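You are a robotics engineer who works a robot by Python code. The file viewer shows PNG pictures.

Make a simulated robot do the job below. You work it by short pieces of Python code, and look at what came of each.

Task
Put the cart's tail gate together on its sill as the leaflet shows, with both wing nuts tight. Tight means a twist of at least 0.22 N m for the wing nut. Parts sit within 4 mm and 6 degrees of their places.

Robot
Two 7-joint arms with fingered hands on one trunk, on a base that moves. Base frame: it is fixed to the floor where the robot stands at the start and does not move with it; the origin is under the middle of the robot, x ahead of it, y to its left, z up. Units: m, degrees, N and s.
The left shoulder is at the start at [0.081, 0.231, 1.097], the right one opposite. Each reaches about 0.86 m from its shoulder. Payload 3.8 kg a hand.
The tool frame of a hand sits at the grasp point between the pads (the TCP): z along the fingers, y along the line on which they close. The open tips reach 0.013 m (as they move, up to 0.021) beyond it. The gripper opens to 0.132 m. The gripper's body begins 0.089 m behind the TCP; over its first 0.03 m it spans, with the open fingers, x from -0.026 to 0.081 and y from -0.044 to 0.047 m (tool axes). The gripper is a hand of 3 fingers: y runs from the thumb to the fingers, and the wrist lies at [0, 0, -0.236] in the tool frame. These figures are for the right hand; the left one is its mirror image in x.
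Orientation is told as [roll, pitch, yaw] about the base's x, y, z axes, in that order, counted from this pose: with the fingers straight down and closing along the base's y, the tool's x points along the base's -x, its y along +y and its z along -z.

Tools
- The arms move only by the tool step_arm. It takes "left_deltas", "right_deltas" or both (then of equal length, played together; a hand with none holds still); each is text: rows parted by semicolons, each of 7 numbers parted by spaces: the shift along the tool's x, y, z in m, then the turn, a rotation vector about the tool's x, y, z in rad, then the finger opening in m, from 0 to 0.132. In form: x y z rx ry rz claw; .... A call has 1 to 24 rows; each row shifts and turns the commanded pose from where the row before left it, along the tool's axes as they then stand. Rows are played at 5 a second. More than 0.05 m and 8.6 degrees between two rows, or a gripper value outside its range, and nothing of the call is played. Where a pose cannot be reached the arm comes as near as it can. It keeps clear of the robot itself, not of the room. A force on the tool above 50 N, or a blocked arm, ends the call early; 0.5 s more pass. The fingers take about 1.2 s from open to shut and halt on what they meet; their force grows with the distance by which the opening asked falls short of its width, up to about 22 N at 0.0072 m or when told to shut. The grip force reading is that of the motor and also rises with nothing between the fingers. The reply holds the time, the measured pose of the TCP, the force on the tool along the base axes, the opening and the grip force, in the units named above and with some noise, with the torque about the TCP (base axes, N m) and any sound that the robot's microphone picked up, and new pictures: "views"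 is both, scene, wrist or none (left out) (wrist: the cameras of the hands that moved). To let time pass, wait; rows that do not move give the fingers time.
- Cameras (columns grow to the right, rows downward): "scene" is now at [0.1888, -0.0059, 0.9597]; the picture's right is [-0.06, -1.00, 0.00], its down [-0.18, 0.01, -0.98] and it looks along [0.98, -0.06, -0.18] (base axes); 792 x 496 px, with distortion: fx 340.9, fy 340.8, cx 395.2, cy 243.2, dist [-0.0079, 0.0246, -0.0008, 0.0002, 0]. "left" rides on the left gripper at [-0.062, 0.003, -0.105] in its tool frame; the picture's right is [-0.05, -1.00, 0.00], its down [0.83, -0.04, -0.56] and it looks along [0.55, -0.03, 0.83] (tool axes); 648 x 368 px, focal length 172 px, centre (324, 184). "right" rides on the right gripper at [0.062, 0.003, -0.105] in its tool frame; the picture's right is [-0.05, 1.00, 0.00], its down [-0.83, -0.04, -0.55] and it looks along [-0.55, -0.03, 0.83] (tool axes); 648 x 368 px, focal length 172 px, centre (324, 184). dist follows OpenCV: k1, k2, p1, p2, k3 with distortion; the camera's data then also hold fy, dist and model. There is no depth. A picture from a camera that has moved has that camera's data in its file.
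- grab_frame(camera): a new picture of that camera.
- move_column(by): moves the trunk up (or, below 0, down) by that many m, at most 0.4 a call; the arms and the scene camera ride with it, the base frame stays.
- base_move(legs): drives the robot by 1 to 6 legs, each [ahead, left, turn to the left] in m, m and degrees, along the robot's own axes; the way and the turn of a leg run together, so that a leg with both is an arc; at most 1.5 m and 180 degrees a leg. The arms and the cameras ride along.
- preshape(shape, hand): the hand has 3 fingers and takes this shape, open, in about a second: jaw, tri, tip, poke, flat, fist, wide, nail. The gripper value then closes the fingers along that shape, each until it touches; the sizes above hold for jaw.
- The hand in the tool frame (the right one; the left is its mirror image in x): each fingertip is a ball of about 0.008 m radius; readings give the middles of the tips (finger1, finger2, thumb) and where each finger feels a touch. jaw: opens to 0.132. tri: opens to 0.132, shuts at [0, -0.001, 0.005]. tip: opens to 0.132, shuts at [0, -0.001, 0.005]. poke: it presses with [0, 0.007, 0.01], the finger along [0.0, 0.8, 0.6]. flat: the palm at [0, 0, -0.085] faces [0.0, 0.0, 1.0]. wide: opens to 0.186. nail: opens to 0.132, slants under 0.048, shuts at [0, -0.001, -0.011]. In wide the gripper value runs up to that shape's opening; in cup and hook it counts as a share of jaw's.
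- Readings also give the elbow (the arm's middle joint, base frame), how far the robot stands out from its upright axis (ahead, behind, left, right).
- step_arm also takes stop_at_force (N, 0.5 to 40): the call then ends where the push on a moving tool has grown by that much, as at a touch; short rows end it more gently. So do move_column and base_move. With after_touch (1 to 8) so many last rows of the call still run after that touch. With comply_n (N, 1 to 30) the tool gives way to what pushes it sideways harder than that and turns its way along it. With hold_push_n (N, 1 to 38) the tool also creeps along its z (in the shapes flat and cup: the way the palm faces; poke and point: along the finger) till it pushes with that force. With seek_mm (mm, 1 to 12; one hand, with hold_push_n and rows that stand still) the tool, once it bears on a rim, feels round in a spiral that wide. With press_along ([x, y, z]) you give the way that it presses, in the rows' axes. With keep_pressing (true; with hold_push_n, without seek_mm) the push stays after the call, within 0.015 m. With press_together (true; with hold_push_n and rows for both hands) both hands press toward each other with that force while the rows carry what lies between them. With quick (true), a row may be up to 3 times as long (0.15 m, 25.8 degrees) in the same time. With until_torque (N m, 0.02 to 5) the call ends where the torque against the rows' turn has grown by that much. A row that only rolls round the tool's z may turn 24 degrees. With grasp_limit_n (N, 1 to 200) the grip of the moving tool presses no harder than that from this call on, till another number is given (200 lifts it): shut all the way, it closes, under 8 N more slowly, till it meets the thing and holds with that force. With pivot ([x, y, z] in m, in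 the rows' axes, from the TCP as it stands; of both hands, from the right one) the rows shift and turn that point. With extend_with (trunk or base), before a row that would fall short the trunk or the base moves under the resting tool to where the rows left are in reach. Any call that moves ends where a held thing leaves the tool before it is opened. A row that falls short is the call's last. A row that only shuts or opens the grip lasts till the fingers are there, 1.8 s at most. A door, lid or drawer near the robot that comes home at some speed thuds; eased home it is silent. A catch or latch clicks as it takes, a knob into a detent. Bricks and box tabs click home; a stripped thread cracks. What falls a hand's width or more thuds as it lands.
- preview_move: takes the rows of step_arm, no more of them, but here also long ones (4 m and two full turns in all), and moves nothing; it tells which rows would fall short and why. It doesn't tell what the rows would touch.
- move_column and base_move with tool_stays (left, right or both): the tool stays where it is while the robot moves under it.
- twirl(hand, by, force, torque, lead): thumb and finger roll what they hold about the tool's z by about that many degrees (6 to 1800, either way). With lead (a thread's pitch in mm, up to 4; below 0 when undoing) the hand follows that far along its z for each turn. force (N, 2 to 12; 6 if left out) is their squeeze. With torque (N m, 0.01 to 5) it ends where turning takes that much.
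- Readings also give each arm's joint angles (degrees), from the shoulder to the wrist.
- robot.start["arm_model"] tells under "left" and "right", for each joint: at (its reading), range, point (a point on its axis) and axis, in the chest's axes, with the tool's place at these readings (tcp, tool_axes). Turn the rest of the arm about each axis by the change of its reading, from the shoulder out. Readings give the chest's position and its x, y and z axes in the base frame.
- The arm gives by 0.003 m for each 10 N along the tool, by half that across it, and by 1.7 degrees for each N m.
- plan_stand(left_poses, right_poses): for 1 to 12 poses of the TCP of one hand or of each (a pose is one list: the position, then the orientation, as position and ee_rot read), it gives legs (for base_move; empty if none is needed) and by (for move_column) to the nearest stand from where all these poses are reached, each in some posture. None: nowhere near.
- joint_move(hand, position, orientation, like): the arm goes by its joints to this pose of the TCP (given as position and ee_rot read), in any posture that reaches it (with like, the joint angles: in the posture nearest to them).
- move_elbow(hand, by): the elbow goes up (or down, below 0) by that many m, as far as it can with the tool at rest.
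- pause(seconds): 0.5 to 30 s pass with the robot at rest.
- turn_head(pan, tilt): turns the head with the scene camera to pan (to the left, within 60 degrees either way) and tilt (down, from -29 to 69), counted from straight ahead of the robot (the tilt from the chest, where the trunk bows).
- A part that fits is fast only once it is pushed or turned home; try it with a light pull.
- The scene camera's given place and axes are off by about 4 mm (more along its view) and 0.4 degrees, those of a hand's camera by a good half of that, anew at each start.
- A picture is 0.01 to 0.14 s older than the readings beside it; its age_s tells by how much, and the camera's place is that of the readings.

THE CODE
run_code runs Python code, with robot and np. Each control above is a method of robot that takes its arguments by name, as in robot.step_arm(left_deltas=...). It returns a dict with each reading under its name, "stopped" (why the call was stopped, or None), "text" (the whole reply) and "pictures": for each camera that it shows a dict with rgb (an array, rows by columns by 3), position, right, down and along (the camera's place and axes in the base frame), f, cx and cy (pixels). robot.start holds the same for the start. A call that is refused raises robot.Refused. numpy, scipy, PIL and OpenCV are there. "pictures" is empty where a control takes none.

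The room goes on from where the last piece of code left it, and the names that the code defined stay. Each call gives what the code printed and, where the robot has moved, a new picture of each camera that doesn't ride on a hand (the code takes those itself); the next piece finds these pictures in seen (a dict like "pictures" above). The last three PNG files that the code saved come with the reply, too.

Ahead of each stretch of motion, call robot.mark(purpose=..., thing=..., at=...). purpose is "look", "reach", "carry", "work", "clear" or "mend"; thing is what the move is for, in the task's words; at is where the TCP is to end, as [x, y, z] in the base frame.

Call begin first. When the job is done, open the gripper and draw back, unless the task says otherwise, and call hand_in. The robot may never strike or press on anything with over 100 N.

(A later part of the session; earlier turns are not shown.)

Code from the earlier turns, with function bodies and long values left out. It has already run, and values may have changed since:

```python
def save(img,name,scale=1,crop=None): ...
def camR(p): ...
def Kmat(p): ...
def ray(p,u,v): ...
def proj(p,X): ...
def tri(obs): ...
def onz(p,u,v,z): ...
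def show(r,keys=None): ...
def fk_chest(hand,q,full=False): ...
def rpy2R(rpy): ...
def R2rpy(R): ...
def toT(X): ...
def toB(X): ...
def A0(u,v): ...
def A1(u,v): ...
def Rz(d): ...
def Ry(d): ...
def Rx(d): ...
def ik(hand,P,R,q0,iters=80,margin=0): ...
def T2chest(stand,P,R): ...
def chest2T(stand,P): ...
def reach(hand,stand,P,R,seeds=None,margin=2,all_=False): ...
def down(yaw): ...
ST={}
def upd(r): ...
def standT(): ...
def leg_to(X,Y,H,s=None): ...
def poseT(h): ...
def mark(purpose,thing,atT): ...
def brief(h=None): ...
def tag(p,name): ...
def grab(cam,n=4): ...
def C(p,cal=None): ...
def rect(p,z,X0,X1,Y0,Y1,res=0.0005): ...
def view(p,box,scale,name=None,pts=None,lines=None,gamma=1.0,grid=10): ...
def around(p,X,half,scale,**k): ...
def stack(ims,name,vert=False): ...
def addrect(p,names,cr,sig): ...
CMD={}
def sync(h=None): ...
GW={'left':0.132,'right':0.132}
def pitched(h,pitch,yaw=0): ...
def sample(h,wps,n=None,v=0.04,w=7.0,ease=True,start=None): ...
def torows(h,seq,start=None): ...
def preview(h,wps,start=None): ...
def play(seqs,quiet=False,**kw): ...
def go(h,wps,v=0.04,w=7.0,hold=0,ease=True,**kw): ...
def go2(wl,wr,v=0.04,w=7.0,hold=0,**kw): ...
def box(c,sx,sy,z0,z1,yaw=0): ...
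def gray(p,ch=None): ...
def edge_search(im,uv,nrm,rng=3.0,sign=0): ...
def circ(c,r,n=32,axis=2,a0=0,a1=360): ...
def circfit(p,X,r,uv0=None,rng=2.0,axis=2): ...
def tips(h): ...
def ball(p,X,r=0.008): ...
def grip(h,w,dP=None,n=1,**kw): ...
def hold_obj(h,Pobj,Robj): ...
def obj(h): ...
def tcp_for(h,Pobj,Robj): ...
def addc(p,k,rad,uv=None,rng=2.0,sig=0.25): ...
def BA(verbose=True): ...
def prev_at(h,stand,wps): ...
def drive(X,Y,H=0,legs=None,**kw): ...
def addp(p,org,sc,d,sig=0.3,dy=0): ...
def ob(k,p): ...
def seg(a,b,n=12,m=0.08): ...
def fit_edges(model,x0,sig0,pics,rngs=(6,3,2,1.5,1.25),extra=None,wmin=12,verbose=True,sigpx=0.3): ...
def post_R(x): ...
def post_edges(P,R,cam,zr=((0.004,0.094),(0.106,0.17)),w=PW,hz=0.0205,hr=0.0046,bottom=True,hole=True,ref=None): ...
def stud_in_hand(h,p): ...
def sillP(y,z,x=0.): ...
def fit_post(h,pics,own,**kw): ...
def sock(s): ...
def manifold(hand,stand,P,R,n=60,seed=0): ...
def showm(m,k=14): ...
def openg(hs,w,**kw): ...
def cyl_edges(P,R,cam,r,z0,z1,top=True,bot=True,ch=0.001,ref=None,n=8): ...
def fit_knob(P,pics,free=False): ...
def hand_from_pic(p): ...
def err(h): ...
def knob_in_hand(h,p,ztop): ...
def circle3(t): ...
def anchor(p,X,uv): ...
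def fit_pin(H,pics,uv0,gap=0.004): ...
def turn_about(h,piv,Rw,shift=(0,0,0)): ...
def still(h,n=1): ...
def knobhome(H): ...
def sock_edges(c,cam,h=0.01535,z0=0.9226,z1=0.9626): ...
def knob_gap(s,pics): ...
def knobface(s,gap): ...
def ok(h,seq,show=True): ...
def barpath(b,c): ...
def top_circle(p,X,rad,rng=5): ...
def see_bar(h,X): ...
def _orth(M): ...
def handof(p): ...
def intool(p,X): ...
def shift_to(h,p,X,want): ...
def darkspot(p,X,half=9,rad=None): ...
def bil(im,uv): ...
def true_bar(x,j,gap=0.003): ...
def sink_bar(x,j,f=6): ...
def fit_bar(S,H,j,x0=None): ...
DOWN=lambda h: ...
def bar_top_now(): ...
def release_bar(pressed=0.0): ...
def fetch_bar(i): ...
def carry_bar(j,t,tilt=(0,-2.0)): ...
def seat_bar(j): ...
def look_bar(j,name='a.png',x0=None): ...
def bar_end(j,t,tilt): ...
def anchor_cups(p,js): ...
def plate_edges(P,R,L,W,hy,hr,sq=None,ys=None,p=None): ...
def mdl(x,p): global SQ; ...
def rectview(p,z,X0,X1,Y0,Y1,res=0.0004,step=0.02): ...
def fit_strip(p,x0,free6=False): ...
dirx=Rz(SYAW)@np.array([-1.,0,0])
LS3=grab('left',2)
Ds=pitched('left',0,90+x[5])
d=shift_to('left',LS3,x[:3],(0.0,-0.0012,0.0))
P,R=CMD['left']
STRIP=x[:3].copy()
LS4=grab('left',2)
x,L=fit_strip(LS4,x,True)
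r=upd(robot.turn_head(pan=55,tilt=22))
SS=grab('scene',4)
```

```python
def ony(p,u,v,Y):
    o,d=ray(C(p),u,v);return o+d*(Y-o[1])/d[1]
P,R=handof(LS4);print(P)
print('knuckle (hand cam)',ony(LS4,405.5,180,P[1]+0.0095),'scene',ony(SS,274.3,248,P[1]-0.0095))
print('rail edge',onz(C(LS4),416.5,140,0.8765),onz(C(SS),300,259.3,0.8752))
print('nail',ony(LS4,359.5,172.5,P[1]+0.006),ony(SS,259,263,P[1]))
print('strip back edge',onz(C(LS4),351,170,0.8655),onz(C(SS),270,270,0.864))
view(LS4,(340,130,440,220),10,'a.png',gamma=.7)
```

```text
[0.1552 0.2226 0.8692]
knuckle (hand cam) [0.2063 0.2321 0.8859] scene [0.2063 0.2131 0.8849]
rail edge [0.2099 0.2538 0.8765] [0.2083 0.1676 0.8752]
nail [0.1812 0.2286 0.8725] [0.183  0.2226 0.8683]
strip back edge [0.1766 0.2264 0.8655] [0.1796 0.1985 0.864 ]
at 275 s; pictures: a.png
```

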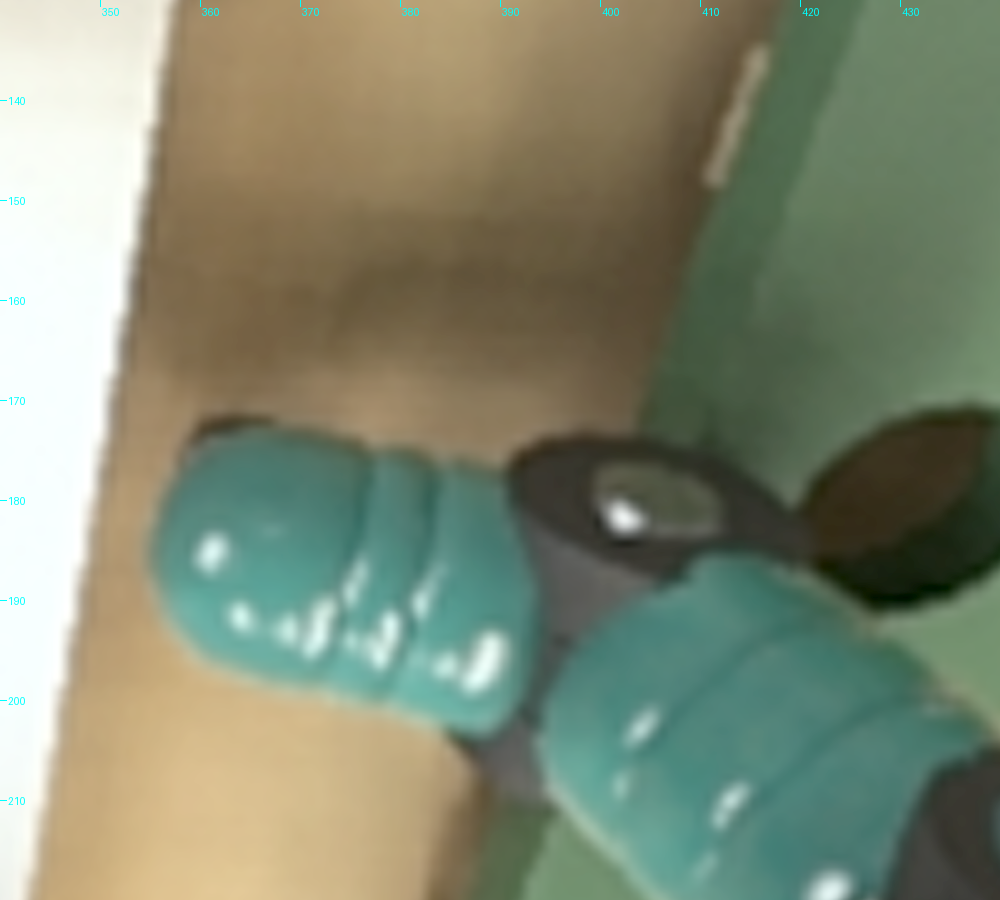

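```python
P,R=CMD['left'];Q=P+[-0.0037,0.0005,0]
mark('reach','strip',Q+[0,0,-0.007])
r=play({'left':[(Q,R,0.045)]*2+[(Q+[0,0,-s],R,0.045) for s in np.arange(0.0015,0.0151,0.0015)]},stop_at_force=3)
print(r.get('left_touch'))
LS4=grab('left',2);x,L=fit_strip(LS4,x,True);print(x,intool(LS4,x[:3]));SS=grab('scene',3)
view(LS4,(220,100,440,240),5,'a.png',lines=L);around(SS,STRIP+[0.01,0,0.01],(70,45),8,name='b.png',gamma=.8);
```

```text
left joints allow a turn about the tool's z of: [210.0, -130.0] | stopped in row 11 (left hand): the force on the tool changed by as much as was asked; the commanded pose now lies on the row's line, as far along as the tool got
t 277.7 stopped stopped in row 11 (left hand): the force on the tool changed by as much as was asked; the commanded pose now lies on the row's line, as far along as the tool got stand [ -0.3049  -0.1441 -25.    ]
left [0.1525 0.2245 0.8616] rpy [-0.1  0.2 89.2] z [ 0.0017 -0.0035 -1.    ] F [ 0.3413 -0.8388  0.2   ] M [-0.0096 -0.0027 -0.02  ] w 0.0427 g 0.0 q [  78.  113. -109.  114.  -85.   51.   36.]
   err mm [0. 0. 0.] deg [0. 0. 0.]
None
[ 0.158   0.2228  0.8636  0.0876 -0.4558 -0.8045] [ 0.0001 -0.006  -0.0037]
at 278 s; pictures: scene, a.png, b.png
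```

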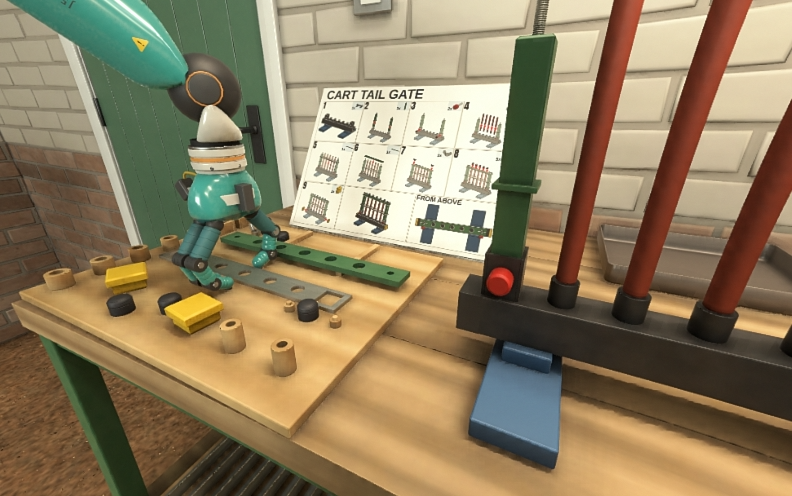

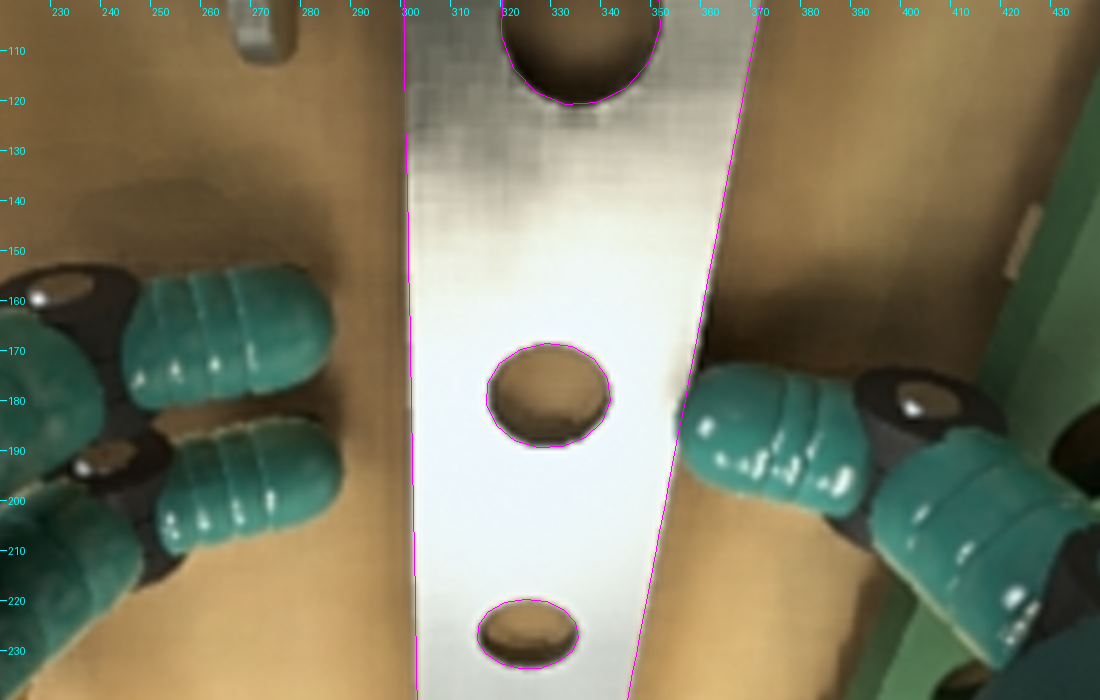

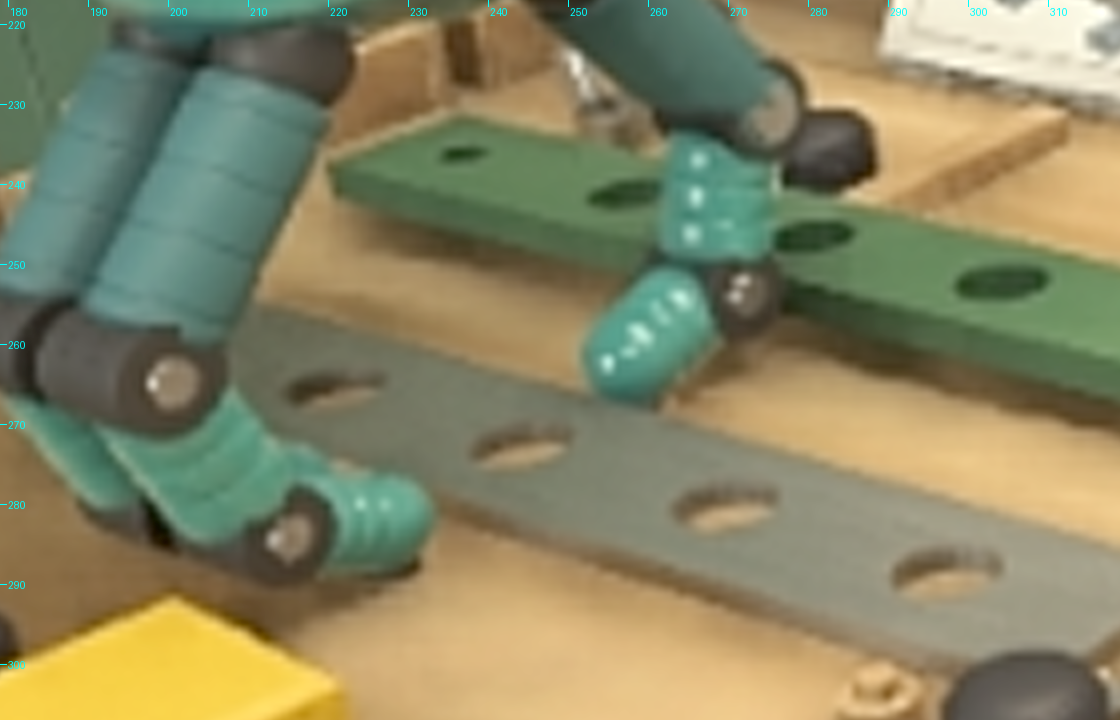

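```python
import inspect
print(brief('left')); print(brief('right'))
print(CMD['left'], GW)
print(x)
p=grab('left'); print(p.keys())
view(p,(0,0,648,368),2,'a.png')
```

```text
t 277.7 stopped stopped in row 11 (left hand): the force on the tool changed by as much as was asked; the commanded pose now lies on the row's line, as far along as the tool got stand [ -0.3049  -0.1441 -25.    ]
left [0.1525 0.2245 0.8616] rpy [-0.1  0.2 89.2] z [ 0.0017 -0.0035 -1.    ] F [ 0.3413 -0.8388  0.2   ] M [-0.0096 -0.0027 -0.02  ] w 0.0427 g 0.0 q [  78.  113. -109.  114.  -85.   51.   36.]
None
t 277.7 stopped stopped in row 11 (left hand): the force on the tool changed by as much as was asked; the commanded pose now lies on the row's line, as far along as the tool got stand [ -0.3049  -0.1441 -25.    ]
right [-0.0731 -0.623   1.0816] rpy [  0.2  25.3 154.9] z [ 0.3855 -0.1844 -0.9041] F [-0.3849 -0.1089  0.6   ] M [-0.0013  0.0412 -0.03  ] w 0.0401 g 0.1 q [ 43.  80.  -8. 127.  81. -99. 140.]
None
(array([0.1525, 0.2245, 0.8616]), array([[-0.014 , -0.9999,  0.0017],
       [-0.9999,  0.014 , -0.0035],
       [ 0.0035, -0.0017, -1.    ]])) {'left': 0.045, 'right': 0.04}
[ 0.158   0.2228  0.8636  0.0876 -0.4558 -0.8045]
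dict_keys(['position', 'right', 'down', 'along', 'f', 'cx', 'cy', 'age_s', 'rgb', 'name'])
at 278 s; pictures: a.png
```

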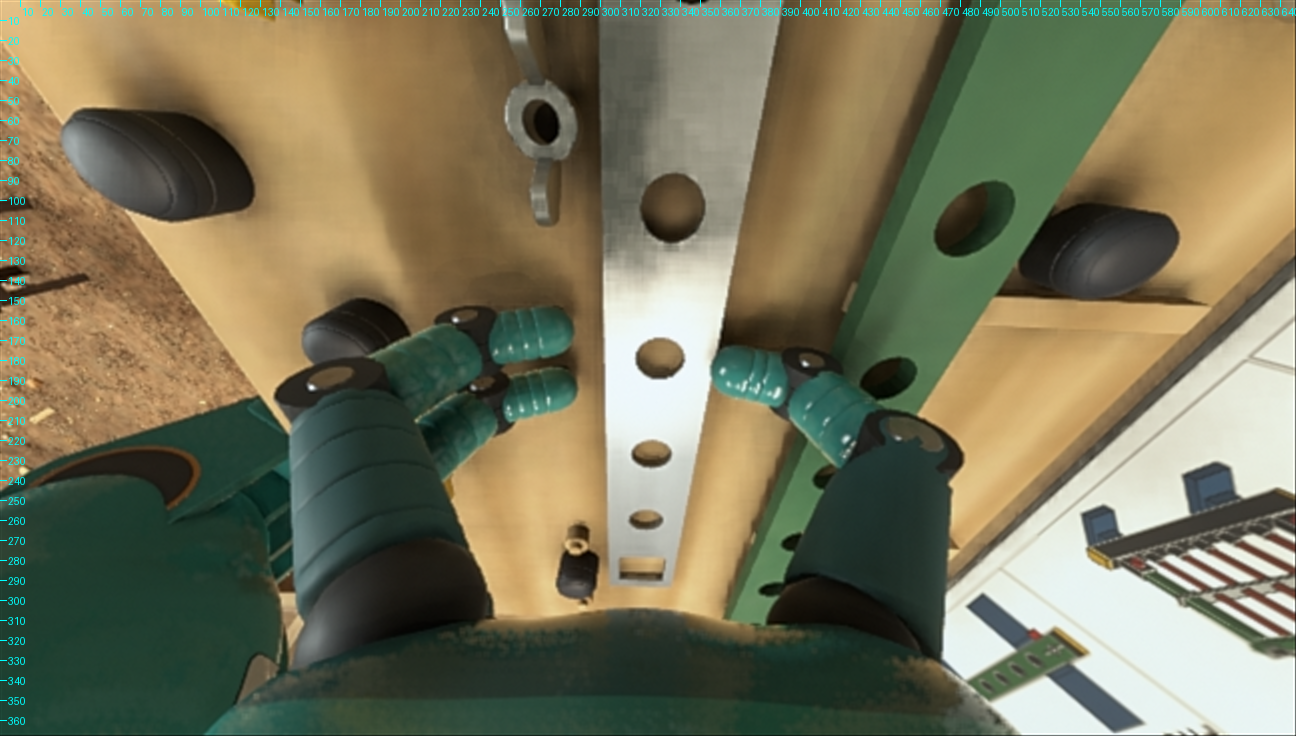

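```python
pc=C(p)
for nm,u,v,z in [('nut top centre',270,60,0.872),('nut right edge top',285,60,0.872),('nut right bottom',288,66,0.861),('strip left edge',300,62,0.864),('strip left at tips',302,185,0.864),('strip right at tips',353,185,0.864),('rail front',417,170,0.868)]:
    print(nm,onz(pc,u,v,z).round(4))
print(tips('left'))
print(ST.keys() if isinstance(ST,dict) else type(ST))
view(p,(230,20,440,230),5,'a.png')
```

```text
nut top centre [0.1279 0.2887 0.872 ]
nut right edge top [0.1344 0.289  0.872 ]
nut right bottom [0.1336 0.2869 0.861 ]
strip left edge [0.14   0.2887 0.864 ]
strip left at tips [0.1387 0.2178 0.864 ]
strip right at tips [0.1747 0.2192 0.864 ]
rail front [0.2132 0.235  0.868 ]
[[0.1222 0.2375 0.8725]
 [0.1221 0.2134 0.8726]
 [0.1847 0.2242 0.8743]]
dict_keys(['stopped', 'time_s', 'left_position', 'left_ee_rot', 'left_ft_force', 'left_ft_torque', 'left_gripper_width', 'left_grip_force', 'left_shape', 'left_fingertips', 'left_joint angles', 'left_elbow', 'right_position', 'right_ee_rot', 'right_ft_force', 'right_ft_torque', 'right_gripper_width', 'right_grip_force', 'right_shape', 'right_fingertips', 'right_joint angles', 'right_elbow', 'trunk travel left (down, up)', 'robot x, y, heading', 'stands out', 'chest position', 'chest axes', 'head pan, tilt', 'stops so far', 'stopped in leg 1', "right joints allow a turn about the tool's z of", 'right_touch', "left joints allow a turn about the tool's z of", 'left_touch', 'stopped in row 13 (left hand)', 'left_mean force', 'right_mean force', 'stopped in row 13 (right hand)', 'the right tool went since the first touch', 'stopped in row 3 (right hand)', 'heard', 'cut short', 'stopped in row 5 (left hand)', 'the left tool went since the first touch', 'stopped in row 3 (left hand)', 'stopped in row 12 (left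 hand)', 'stopped in row 11 (left hand)', 'stopped in row 10 (left hand)'])
at 278 s; pictures: a.png
```

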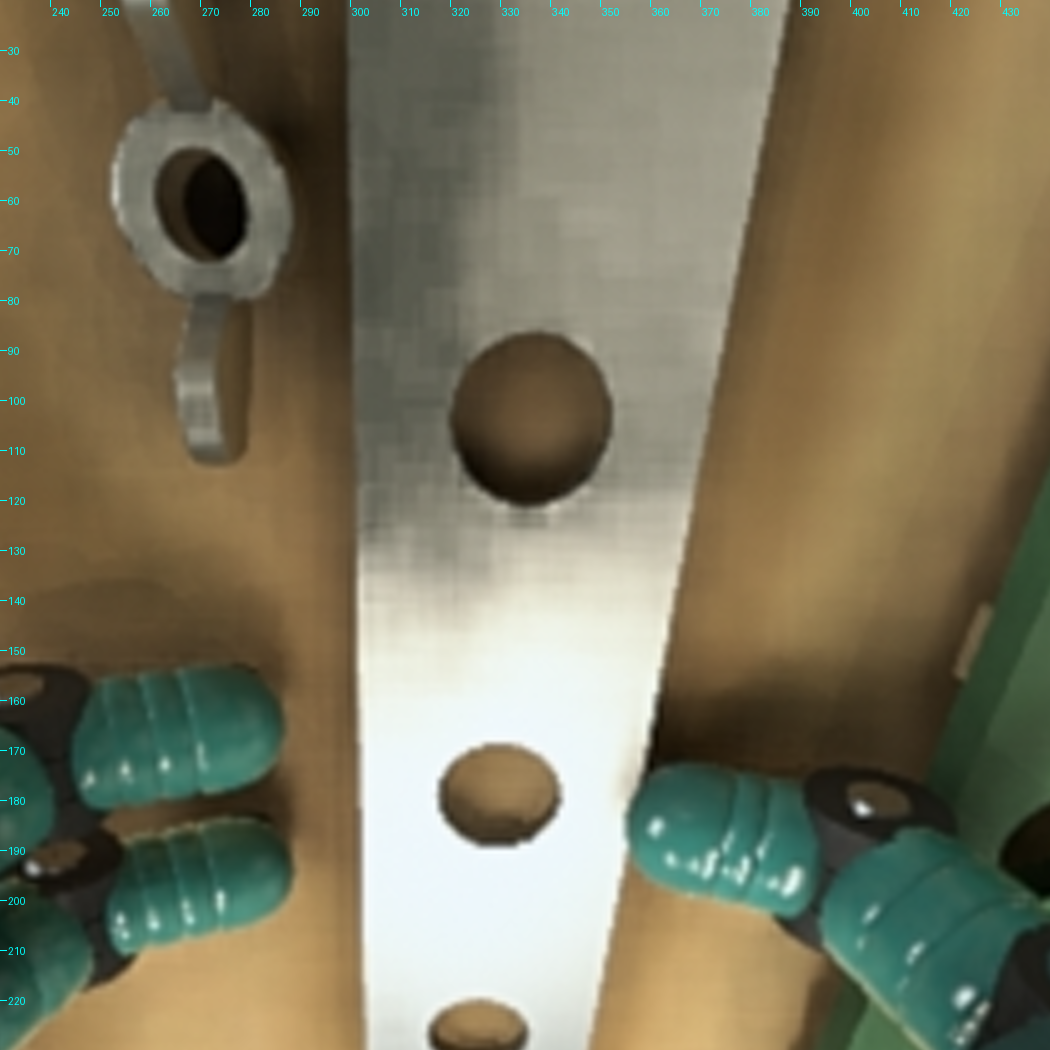

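```python
P0,R0=CMD['left']; P0=P0.copy()
mark('reach','grey strip',P0+[0.003,0,0])
r=play({'left':[(P0+[0.001,0,0],R0,0.045),(P0+[0.002,0,0],R0,0.045)]},hold_push_n=3)
print(tips('left')); print(ST.get('left_touch'))
p=grab('left'); view(p,(230,100,440,230),5,'a.png')
```

```text
left_touch: [[-0.0115, 0.0254, -0.0017], -, [0.0, -0.0621, -0.0187]] | left joints allow a turn about the tool's z of: [210.0, -130.0]
t 278.4 stopped None stand [ -0.305   -0.1441 -25.    ]
left [0.1529 0.2233 0.8594] rpy [-0.1  0.1 89.2] z [ 0.0017 -0.0018 -1.    ] F [-2.1568 -0.0907  2.6   ] M [ 0.03   -0.1058 -0.01  ] w 0.0431 g 0.0 q [  78.  113. -109.  114.  -85.   51.   36.]
   err mm [0. 0. 0.] deg [0. 0. 0.]
[[0.1225 0.2362 0.8703]
 [0.1224 0.2121 0.8704]
 [0.1847 0.2235 0.8717]]
[[-0.0115, 0.0254, -0.0017], None, [0.0, -0.0621, -0.0187]]
at 278 s; pictures: scene, a.png
```

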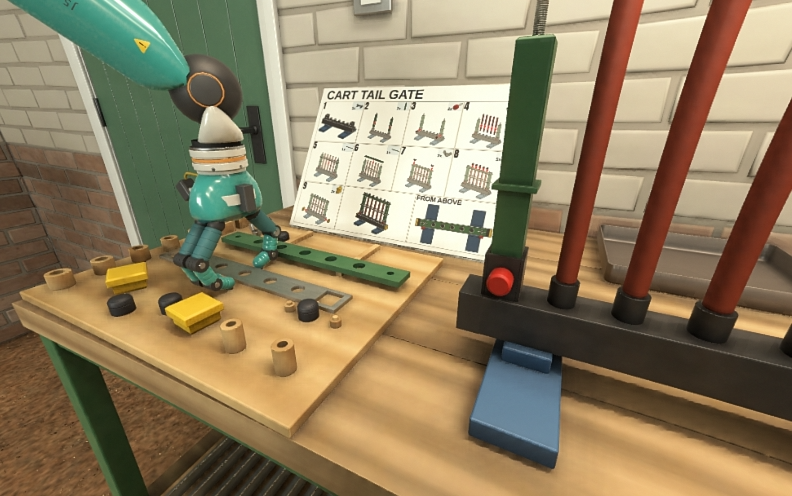

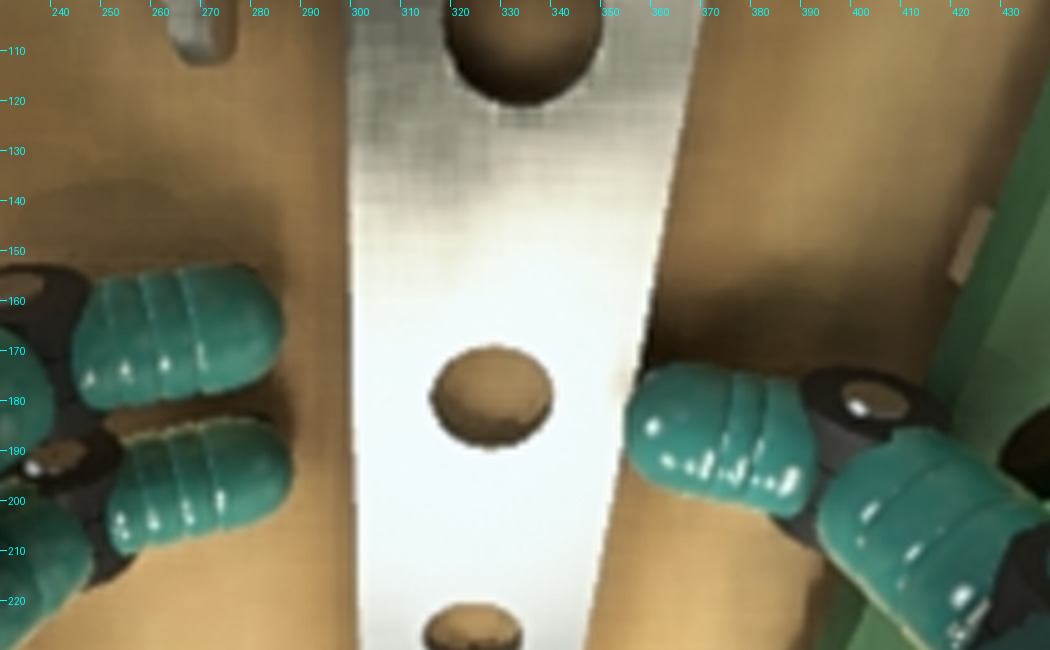

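```python
P0,R0=CMD['left']; P0=P0.copy()
r=play({'left':[(P0,R0,0.0),(P0+[0.001,0,0],R0,0.0),(P0+[0.002,0,0],R0,0.0),(P0+[0.002,0,0],R0,0.0),(P0+[0.002,0,0],R0,0.0)]},hold_push_n=3,grasp_limit_n=6)
print(tips('left')); print(ST.get('left_touch'))
p=grab('left'); view(p,(180,0,480,330),3,'a.png')
```

```text
left_mean force: [-2.31, 0.29, 3.76] | left_touch: [[-0.0125, 0.017, -0.0081], [0.0125, 0.0175, -0.0077], [-0.0001, -0.0201, -0.0077]] | right_mean force: [0.27, 0.34, -0.1] | left joints allow a turn about the tool's z of: [200.0, -130.0]
t 280.8 stopped None stand [ -0.305   -0.1441 -25.    ]
left [0.1542 0.224  0.8584] rpy [ 0.2  0.1 89.2] z [-0.0035 -0.0017 -1.    ] F [-2.6524 -0.5427  3.6   ] M [ 0.    0.   -0.01] w 0.0311 g 5.1 q [  78.  113. -109.  113.  -84.   51.   36.]
   err mm [0. 0. 0.] deg [0. 0. 0.]
[[0.1331 0.2366 0.8691]
 [0.1316 0.2121 0.8697]
 [0.1812 0.2237 0.8698]]
[[-0.0125, 0.017, -0.0081], [0.0125, 0.0175, -0.0077], [-0.0001, -0.0201, -0.0077]]
at 281 s; pictures: scene, a.png
```

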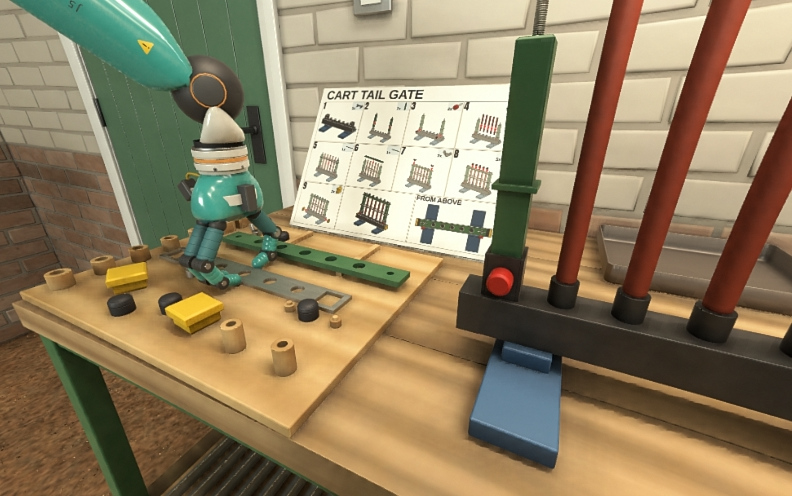

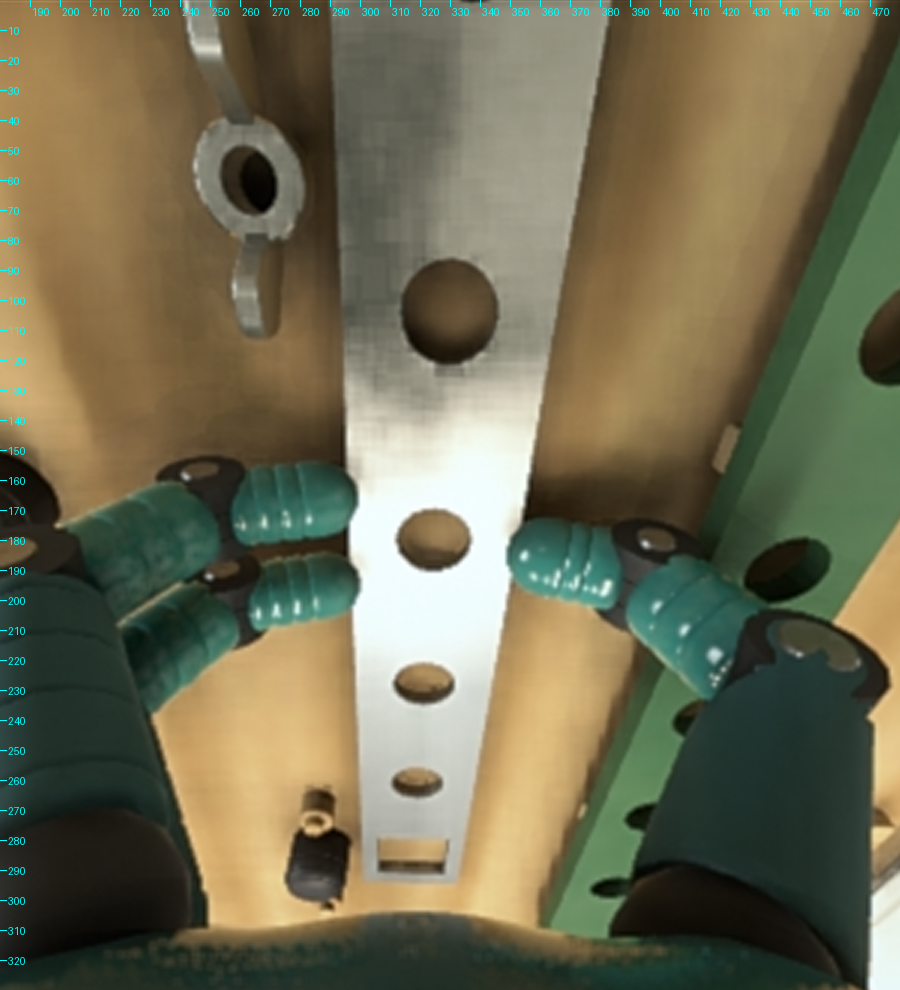

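```python
P0,R0=CMD['left']; P0=P0.copy()
mark('carry','grey strip',[0.1616,-0.2621,1.165])
r=play({'left':[(P0+[0,0,dz],R0,0.0) for dz in (0.004,0.010,0.018,0.026,0.034,0.040)]})
print(tips('left')); print(ST.get('left_touch'))
p=grab('left'); view(p,(180,0,480,330),3,'a.png')
```

```text
left joints allow a turn about the tool's z of: [200.0, -130.0] | stopped in row 4 (left hand): the held thing left the tool; the commanded pose is now the measured one
t 282.0 stopped stopped in row 4 (left hand): the held thing left the tool; the commanded pose is now the measured one stand [ -0.3049  -0.1441 -25.    ]
left [0.156  0.223  0.8735] rpy [ 0.2  0.1 89.2] z [-0.0035 -0.0017 -1.    ] F [ 0.7843  0.5337 -1.2   ] M [-0.0123  0.0069  0.    ] w 0.0159 g 0.2 q [  79.  114. -107.  114.  -83.   53.   36.]
   err mm [0. 0. 0.] deg [0. 0. 0.]
[[0.1423 0.2354 0.884 ]
 [0.1417 0.2115 0.8845]
 [0.1739 0.223  0.8847]]
[[-0.0125, 0.017, -0.0081], [0.0125, 0.0175, -0.0077], [-0.0001, -0.0201, -0.0077]]
at 282 s; pictures: scene, a.png
```

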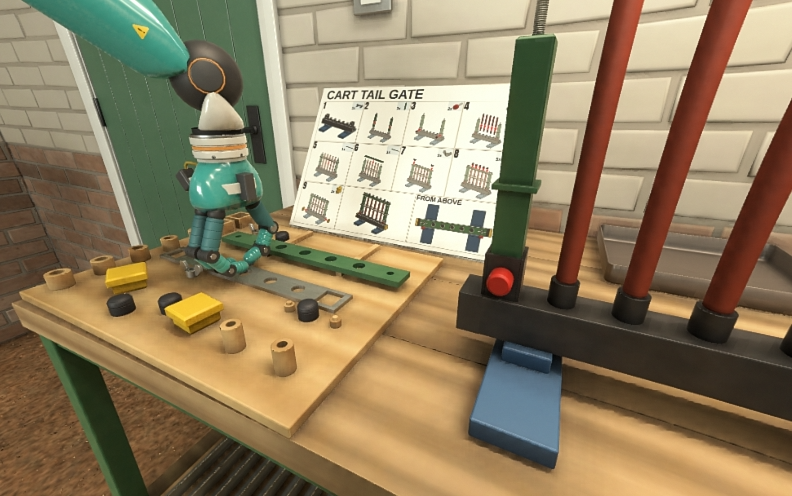

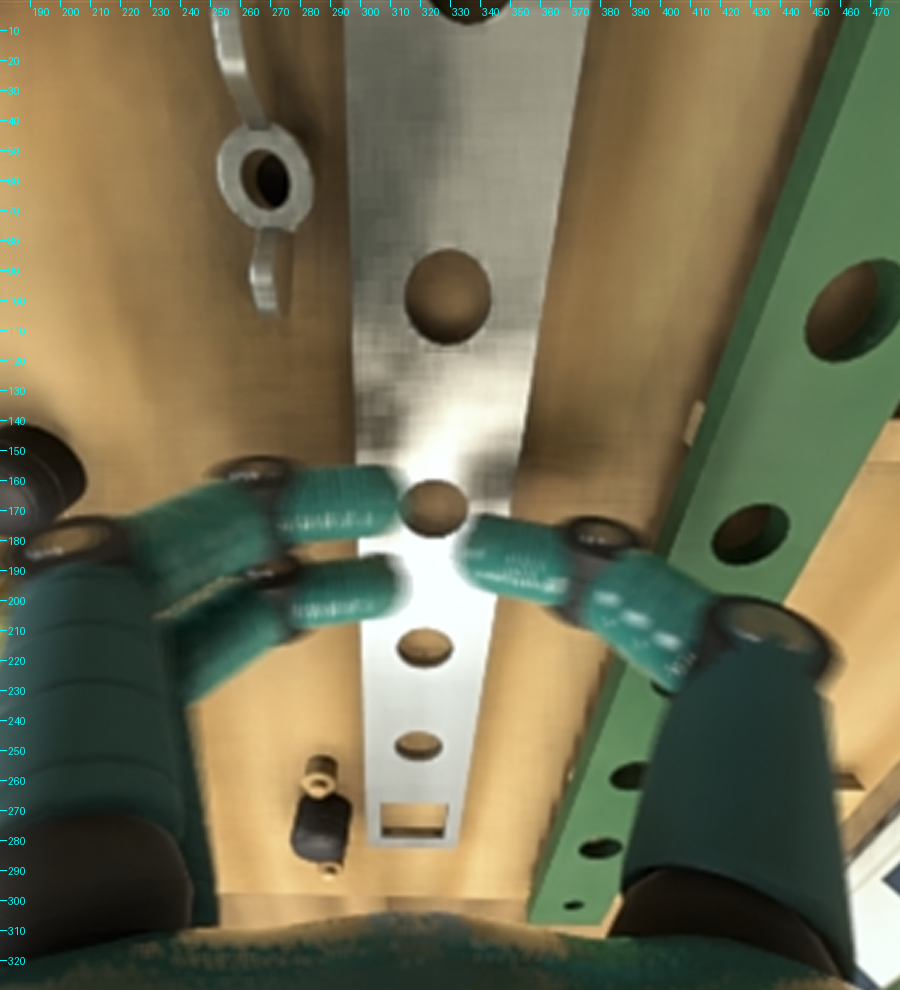

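```python
print(brief('left'))
p=grab('left',8); pS=p
i1=view(p,(290,195,350,290),10,None); i2=view(p,(300,70,360,185),8,None)
stack([i1,i2],'a.png')
x=fit_strip(p,x,False); print(x)
ps=grab('scene',8); view(ps,(200,240,420,330),6,'b.png')
```

```text
t 282.0 stopped stopped in row 4 (left hand): the held thing left the tool; the commanded pose is now the measured one stand [ -0.3049  -0.1441 -25.    ]
left [0.156  0.223  0.8735] rpy [ 0.2  0.1 89.2] z [-0.0035 -0.0017 -1.    ] F [ 0.7843  0.5337 -1.2   ] M [-0.0123  0.0069  0.    ] w 0.0159 g 0.2 q [  79.  114. -107.  114.  -83.   53.   36.]
None
(array([ 0.157 ,  0.2229,  0.8642,  0.0816, -0.4555, -0.9205]), [array([[0.1355, 0.0682, 0.8639],
       [0.1356, 0.0729, 0.8639],
       [0.1357, 0.0776, 0.8639],
       [0.1357, 0.0823, 0.8639],
       [0.1358, 0.087 , 0.8639],
       [0.1359, 0.0917, 0.8639],
       [0.136 , 0.0964, 0.8639],
       [0.136 , 0.1011, 0.8639],
       [0.1361, 0.1057, 0.8639],
       [0.1362, 0.1104, 0.8639],
       [0.1363, 0.1151, 0.8639],
       [0.1363, 0.1198, 0.8639],
       [0.1364, 0.1245, 0.8639],
       [0.1365, 0.1292, 0.8639],
       [0.1366, 0.1339, 0.864 ],
       [0.1366, 0.1386, 0.864 ],
       [0.1367, 0.1433, 0.864 ],
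       [0.1368, 0.148 , 0.864 ],
       [0.1369, 0.1527, 0.864 ],
       [0.1369, 0.1574, 0.864 ],
       [0.137 , 0.1621, 0.864 ],
       [0.1371, 0.1668, 0.864 ],
       [0.1372, 0.1715, 0.864 ],
       [0.1372, 0.1761, 0.864 ],
       [0.1373, 0.1808, 0.864 ],
       [0.1374, 0.1855, 0.864 ],
       [0.1375, 0.1902, 0.864 ],
       [0.1375, 0.1949, 0.864 ],
       [0.1376, 0.1996, 0.8641],
       [0.1377, 0.2043, 0.8641],
       [0.1378, 0.209 , 0.8641],
       [0.1378, 0.2137, 0.8641],
       [0.1379, 0.2184, 0.8641],
       [0.138 , 0.2231, 0.8641],
       [0.1381, 0.2278, 0.8641],
       [0.1381, 0.2325, 0.8641],
       [0.1382, 0.2372, 0.8641],
       [0.1383, 0.2419, 0.8641],
       [0.1384, 0.2465, 0.8641],
       [0.1384, 0.2512, 0.8641],
       [0.1385, 0.2559, 0.8641],
       [0.1386, 0.2606, 0.8642],
       [0.1387, 0.2653, 0.8642],
       [0.1387, 0.27  , 0.8642],
       [0.1388, 0.2747, 0.8642],
       [0.1389, 0.2794, 0.8642],
       [0.139 , 0.2841, 0.8642],
       [0.139 , 0.2888, 0.8642],
       [0.1391, 0.2935, 0.8642],
       [0.1392, 0.2982, 0.8642]]), array([[0.1735, 0.0676, 0.8642],
       [0.1736, 0.0723, 0.8642],
       [0.1736, 0.077 , 0.8642],
       [0.1737, 0.0817, 0.8642],
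       [0.1738, 0.0864, 0.8642],
       [0.1739, 0.0911, 0.8642],
       [0.174 , 0.0958, 0.8642],
       [0.174 , 0.1004, 0.8642],
       [0.1741, 0.1051, 0.8642],
       [0.1742, 0.1098, 0.8642],
       [0.1743, 0.1145, 0.8642],
       [0.1743, 0.1192, 0.8642],
       [0.1744, 0.1239, 0.8642],
       [0.1745, 0.1286, 0.8642],
       [0.1746, 0.1333, 0.8643],
       [0.1746, 0.138 , 0.8643],
       [0.1747, 0.1427, 0.8643],
       [0.1748, 0.1474, 0.8643],
       [0.1749, 0.1521, 0.8643],
       [0.1749, 0.1568, 0.8643],
       [0.175 , 0.1615, 0.8643],
       [0.1751, 0.1661, 0.8643],
       [0.1752, 0.1708, 0.8643],
       [0.1752, 0.1755, 0.8643],
       [0.1753, 0.1802, 0.8643],
       [0.1754, 0.1849, 0.8643],
       [0.1755, 0.1896, 0.8643],
       [0.1755, 0.1943, 0.8643],
       [0.1756, 0.199 , 0.8644],
       [0.1757, 0.2037, 0.8644],
       [0.1758, 0.2084, 0.8644],
       [0.1758, 0.2131, 0.8644],
       [0.1759, 0.2178, 0.8644],
       [0.176 , 0.2225, 0.8644],
       [0.1761, 0.2272, 0.8644],
       [0.1761, 0.2319, 0.8644],
       [0.1762, 0.2365, 0.8644],
       [0.1763, 0.2412, 0.8644],
       [0.1764, 0.2459, 0.8644],
       [0.1764, 0.2506, 0.8644],
       [0.1765, 0.2553, 0.8644],
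       [0.1766, 0.26  , 0.8645],
       [0.1767, 0.2647, 0.8645],
       [0.1767, 0.2694, 0.8645],
       [0.1768, 0.2741, 0.8645],
       [0.1769, 0.2788, 0.8645],
       [0.177 , 0.2835, 0.8645],
       [0.177 , 0.2882, 0.8645],
       [0.1771, 0.2929, 0.8645],
       [0.1772, 0.2976, 0.8645]]), array([[0.1664, 0.2707, 0.8644],
       [0.1657, 0.2743, 0.8644],
       [0.1637, 0.2772, 0.8644],
       [0.1606, 0.2791, 0.8644],
       [0.157 , 0.2795, 0.8643],
       [0.1536, 0.2784, 0.8643],
       [0.1508, 0.2761, 0.8643],
       [0.1493, 0.2728, 0.8643],
       [0.1493, 0.2692, 0.8642],
       [0.1507, 0.2659, 0.8643],
       [0.1533, 0.2634, 0.8643],
       [0.1567, 0.2623, 0.8643],
       [0.1603, 0.2626, 0.8643],
       [0.1634, 0.2643, 0.8644],
       [0.1656, 0.2672, 0.8644],
       [0.1664, 0.2707, 0.8644]]), array([[0.1656, 0.2227, 0.8643],
       [0.1649, 0.2263, 0.8643],
       [0.1629, 0.2292, 0.8643],
       [0.1598, 0.2311, 0.8643],
       [0.1562, 0.2315, 0.8642],
       [0.1528, 0.2304, 0.8642],
       [0.1501, 0.2281, 0.8642],
       [0.1486, 0.2248, 0.8642],
       [0.1485, 0.2212, 0.8642],
       [0.1499, 0.2179, 0.8642],
       [0.1525, 0.2155, 0.8642],
       [0.1559, 0.2143, 0.8642],
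       [0.1595, 0.2146, 0.8643],
       [0.1627, 0.2164, 0.8643],
       [0.1648, 0.2192, 0.8643],
       [0.1656, 0.2227, 0.8643]]), array([[0.1649, 0.1747, 0.8642],
       [0.1642, 0.1783, 0.8642],
       [0.1621, 0.1812, 0.8642],
       [0.159 , 0.1831, 0.8642],
       [0.1555, 0.1835, 0.8642],
       [0.152 , 0.1824, 0.8641],
       [0.1493, 0.1801, 0.8641],
       [0.1478, 0.1768, 0.8641],
       [0.1477, 0.1732, 0.8641],
       [0.1491, 0.1699, 0.8641],
       [0.1518, 0.1675, 0.8641],
       [0.1552, 0.1663, 0.8641],
       [0.1588, 0.1666, 0.8642],
       [0.1619, 0.1684, 0.8642],
       [0.1641, 0.1712, 0.8642],
       [0.1649, 0.1747, 0.8642]]), array([[0.1641, 0.1268, 0.8642],
       [0.1634, 0.1303, 0.8642],
       [0.1613, 0.1332, 0.8641],
       [0.1583, 0.1351, 0.8641],
       [0.1547, 0.1355, 0.8641],
       [0.1512, 0.1344, 0.8641],
       [0.1485, 0.1321, 0.864 ],
       [0.147 , 0.1288, 0.864 ],
       [0.147 , 0.1252, 0.864 ],
       [0.1484, 0.1219, 0.864 ],
       [0.151 , 0.1195, 0.864 ],
       [0.1544, 0.1183, 0.8641],
       [0.158 , 0.1186, 0.8641],
       [0.1611, 0.1204, 0.8641],
       [0.1633, 0.1232, 0.8642],
       [0.1641, 0.1268, 0.8642]]), array([[0.1465, 0.0643, 0.8639],
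       [0.1497, 0.0643, 0.864 ],
       [0.1529, 0.0642, 0.864 ],
       [0.156 , 0.0642, 0.864 ],
       [0.1592, 0.0641, 0.864 ],
       [0.1624, 0.0641, 0.8641]]), array([[0.1677, 0.0693, 0.8641],
       [0.1678, 0.0724, 0.8641],
       [0.1678, 0.0756, 0.8641],
       [0.1679, 0.0788, 0.8641],
       [0.1679, 0.0819, 0.8641],
       [0.168 , 0.0851, 0.8641]]), array([[0.1628, 0.0905, 0.8641],
       [0.1596, 0.0905, 0.8641],
       [0.1564, 0.0906, 0.864 ],
       [0.1533, 0.0906, 0.864 ],
       [0.1501, 0.0907, 0.864 ],
       [0.1469, 0.0907, 0.864 ]]), array([[0.1416, 0.0855, 0.8639],
       [0.1415, 0.0824, 0.8639],
       [0.1415, 0.0792, 0.8639],
       [0.1414, 0.076 , 0.8639],
       [0.1414, 0.0729, 0.8639],
       [0.1413, 0.0697, 0.8639]])])
at 282 s; pictures: a.png, b.png
```

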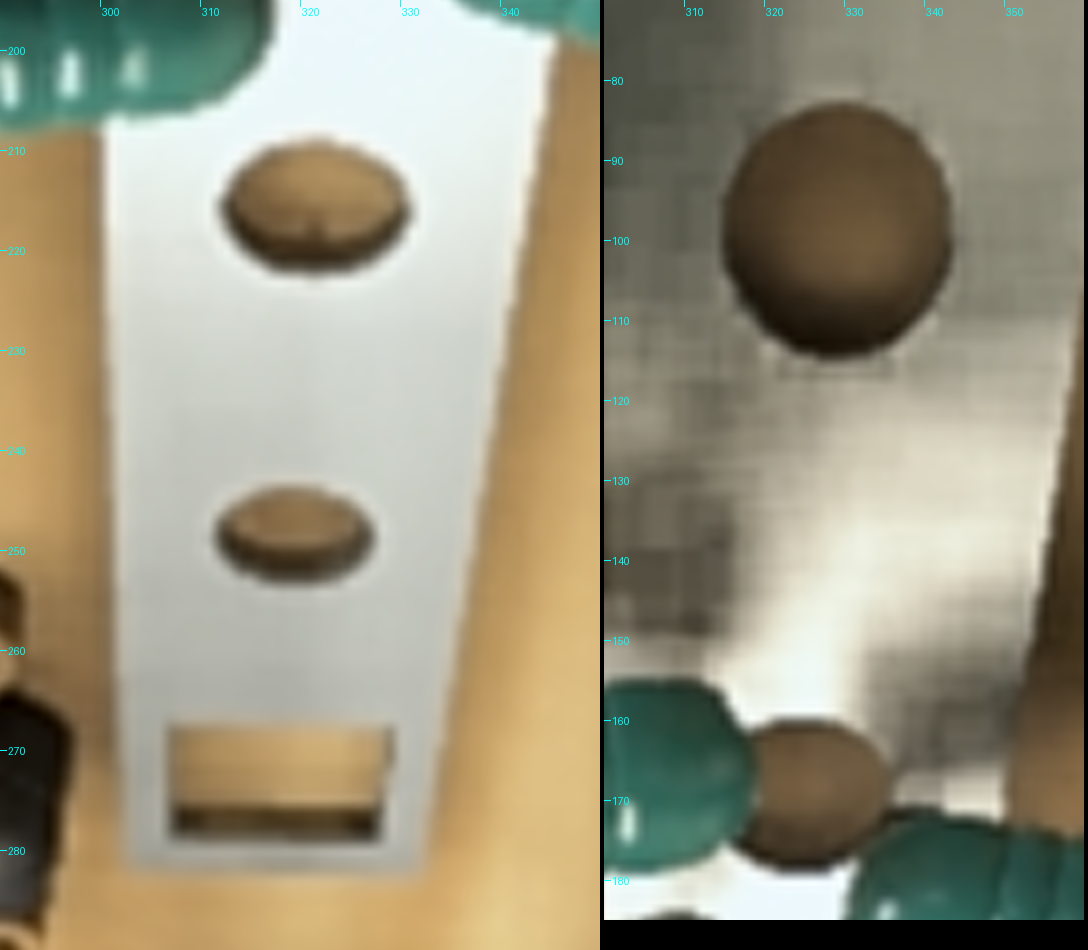

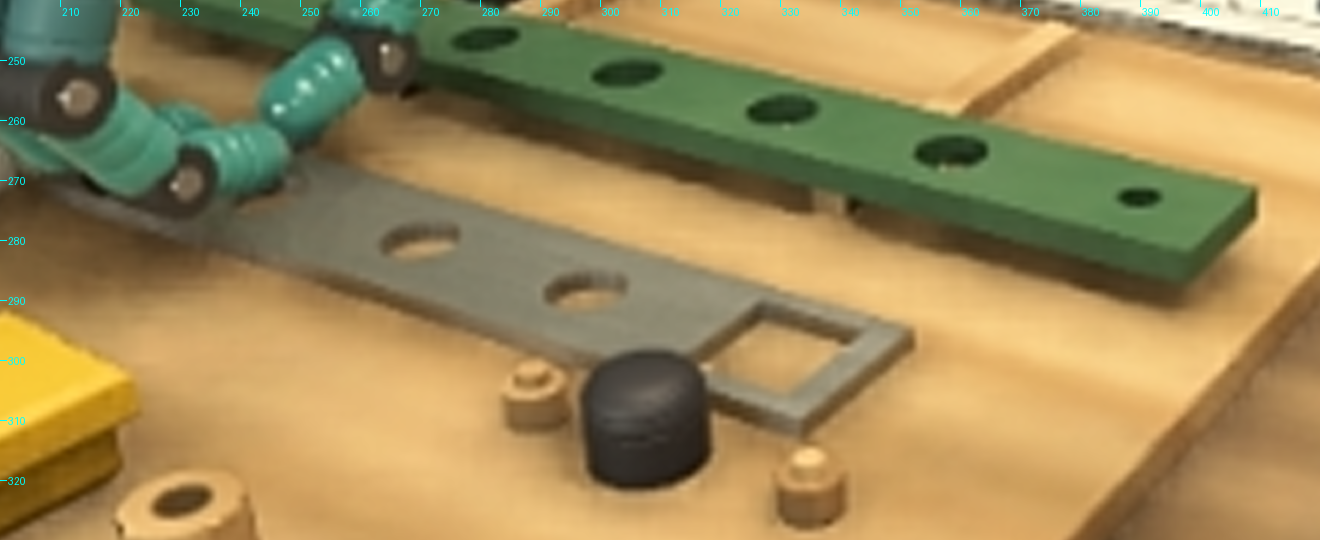

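```python
x=x[0]
pc=C(pS)
for u,vt,vb in [(317,279.2,275.4),(319.5,253.3,249.8),(321.3,222.3,218.8)]:
    A=onz(pc,u,vt,0.8642); B=ony(pc,u,vb,A[1]); print(A.round(4),B.round(4),(A[2]-B[2]).round(4))
pcs=C(ps)
print(pcs['position'])
for u,vt,vb in [(333,309.2,312.5),(398,282.3,287.5)]:
    A=onz(pcs,u,vt,0.861 if u<350 else 0.872); 
    # vertical edge
    o,d=pcs['position'],ray(pcs,u,vb); d=d[1] if isinstance(d,tuple) else d
    t=np.linalg.norm(A[:2]-o[:2])/np.linalg.norm(d[:2]); print(A.round(4),(o+t*d).round(4))
```

```text
[0.1539 0.0647 0.8642] [-0.3769  0.0647  0.8724] -0.0082
[0.1558 0.119  0.8642] [-0.3907  0.119   0.8783] -0.0141
[0.1563 0.1669 0.8642] [-0.4041  0.1669  0.8875] -0.0233
[-0.1285 -0.1518  1.0797]
[0.1412 0.0623 0.861 ] [0.141  0.0625 0.8565]
[0.215  0.0147 0.872 ] [0.215  0.0147 0.8645]
at 282 s; pictures: none, as the robot has not moved
```

```python
def rd(pc,u,v):
    d=ray(pc,u,v); return d[1] if isinstance(d,tuple) else d
def onplane(pc,u,v,ax_,val):
    o=pc['position']; d=rd(pc,u,v); return o+d*(val-o[ax_])/d[ax_]
for u,vt,vb in [(317,279.2,275.4),(319.5,253.3,249.8),(321.3,222.3,218.8)]:
    A=onz(pc,u,vt,0.8642); B=onplane(pc,u,vb,1,A[1]); print(A.round(4),B.round(4),(A[2]-B[2]).round(4))
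print(robot.start.keys())
print(robot.step_arm.__doc__)
```

```text
[0.1539 0.0647 0.8642] [0.1538 0.0647 0.8594] 0.0048
[0.1558 0.119  0.8642] [0.1557 0.119  0.8599] 0.0043
[0.1563 0.1669 0.8642] [0.1562 0.1669 0.8597] 0.0045
dict_keys(['stopped', 'text', 'time_s', 'left_position', 'left_ee_rot', 'left_ft_force', 'left_ft_torque', 'left_gripper_width', 'left_grip_force', 'left_shape', 'left_fingertips', 'left_joint angles', 'left_elbow', 'right_position', 'right_ee_rot', 'right_ft_force', 'right_ft_torque', 'right_gripper_width', 'right_grip_force', 'right_shape', 'right_fingertips', 'right_joint angles', 'right_elbow', 'trunk travel left (down, up)', 'robot x, y, heading', 'stands out', 'chest position', 'chest axes', 'head pan, tilt', 'pictures', 'arm_model'])
None
at 282 s; pictures: none, as the robot has not moved
```

```python
sync('left')
R0=pitched('left',0,89.1)
Pg=np.array([0.1538,0.2232,0.8735])
mark('mend','grey strip',[Pg[0],Pg[1],0.859])
seq=[(Pg+[0.001,0,0],R0,0.043),(Pg,R0,0.043),(Pg,R0,0.043),(Pg+[0,0,-0.003],R0,0.043),(Pg+[0,0,-0.007],R0,0.043),(Pg+[0,0,-0.011],R0,0.043),(Pg+[0,0,-0.014],R0,0.043),(Pg+[0,0,-0.017],R0,0.043)]
ST['left_touch']=None
r=play({'left':seq},stop_at_force=3,grasp_limit_n=200)
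print(tips('left')); print(ST.get('left_touch'))
p=grab('left'); view(p,(230,100,440,230),5,'a.png')
```

```text
left joints allow a turn about the tool's z of: [210.0, -130.0] | stopped in row 8 (left hand): the force on the tool changed by as much as was asked; the commanded pose now lies on the row's line, as far along as the tool got
t 284.8 stopped stopped in row 8 (left hand): the force on the tool changed by as much as was asked; the commanded pose now lies on the row's line, as far along as the tool got stand [ -0.3049  -0.1441 -25.    ]
left [0.1542 0.224  0.8608] rpy [-0.4 -0.1 89.2] z [ 0.007   0.0016 -1.    ] F [0.4811 0.1361 0.    ] M [-0.0054  0.0192  0.03  ] w 0.0424 g 0.1 q [  77.  113. -107.  114.  -85.   50.   37.]
   err mm [0. 0. 0.] deg [0. 0. 0.]
[[0.125  0.2371 0.8712]
 [0.1238 0.2123 0.8713]
 [0.1849 0.2231 0.8727]]
None
at 285 s; pictures: scene, a.png
```

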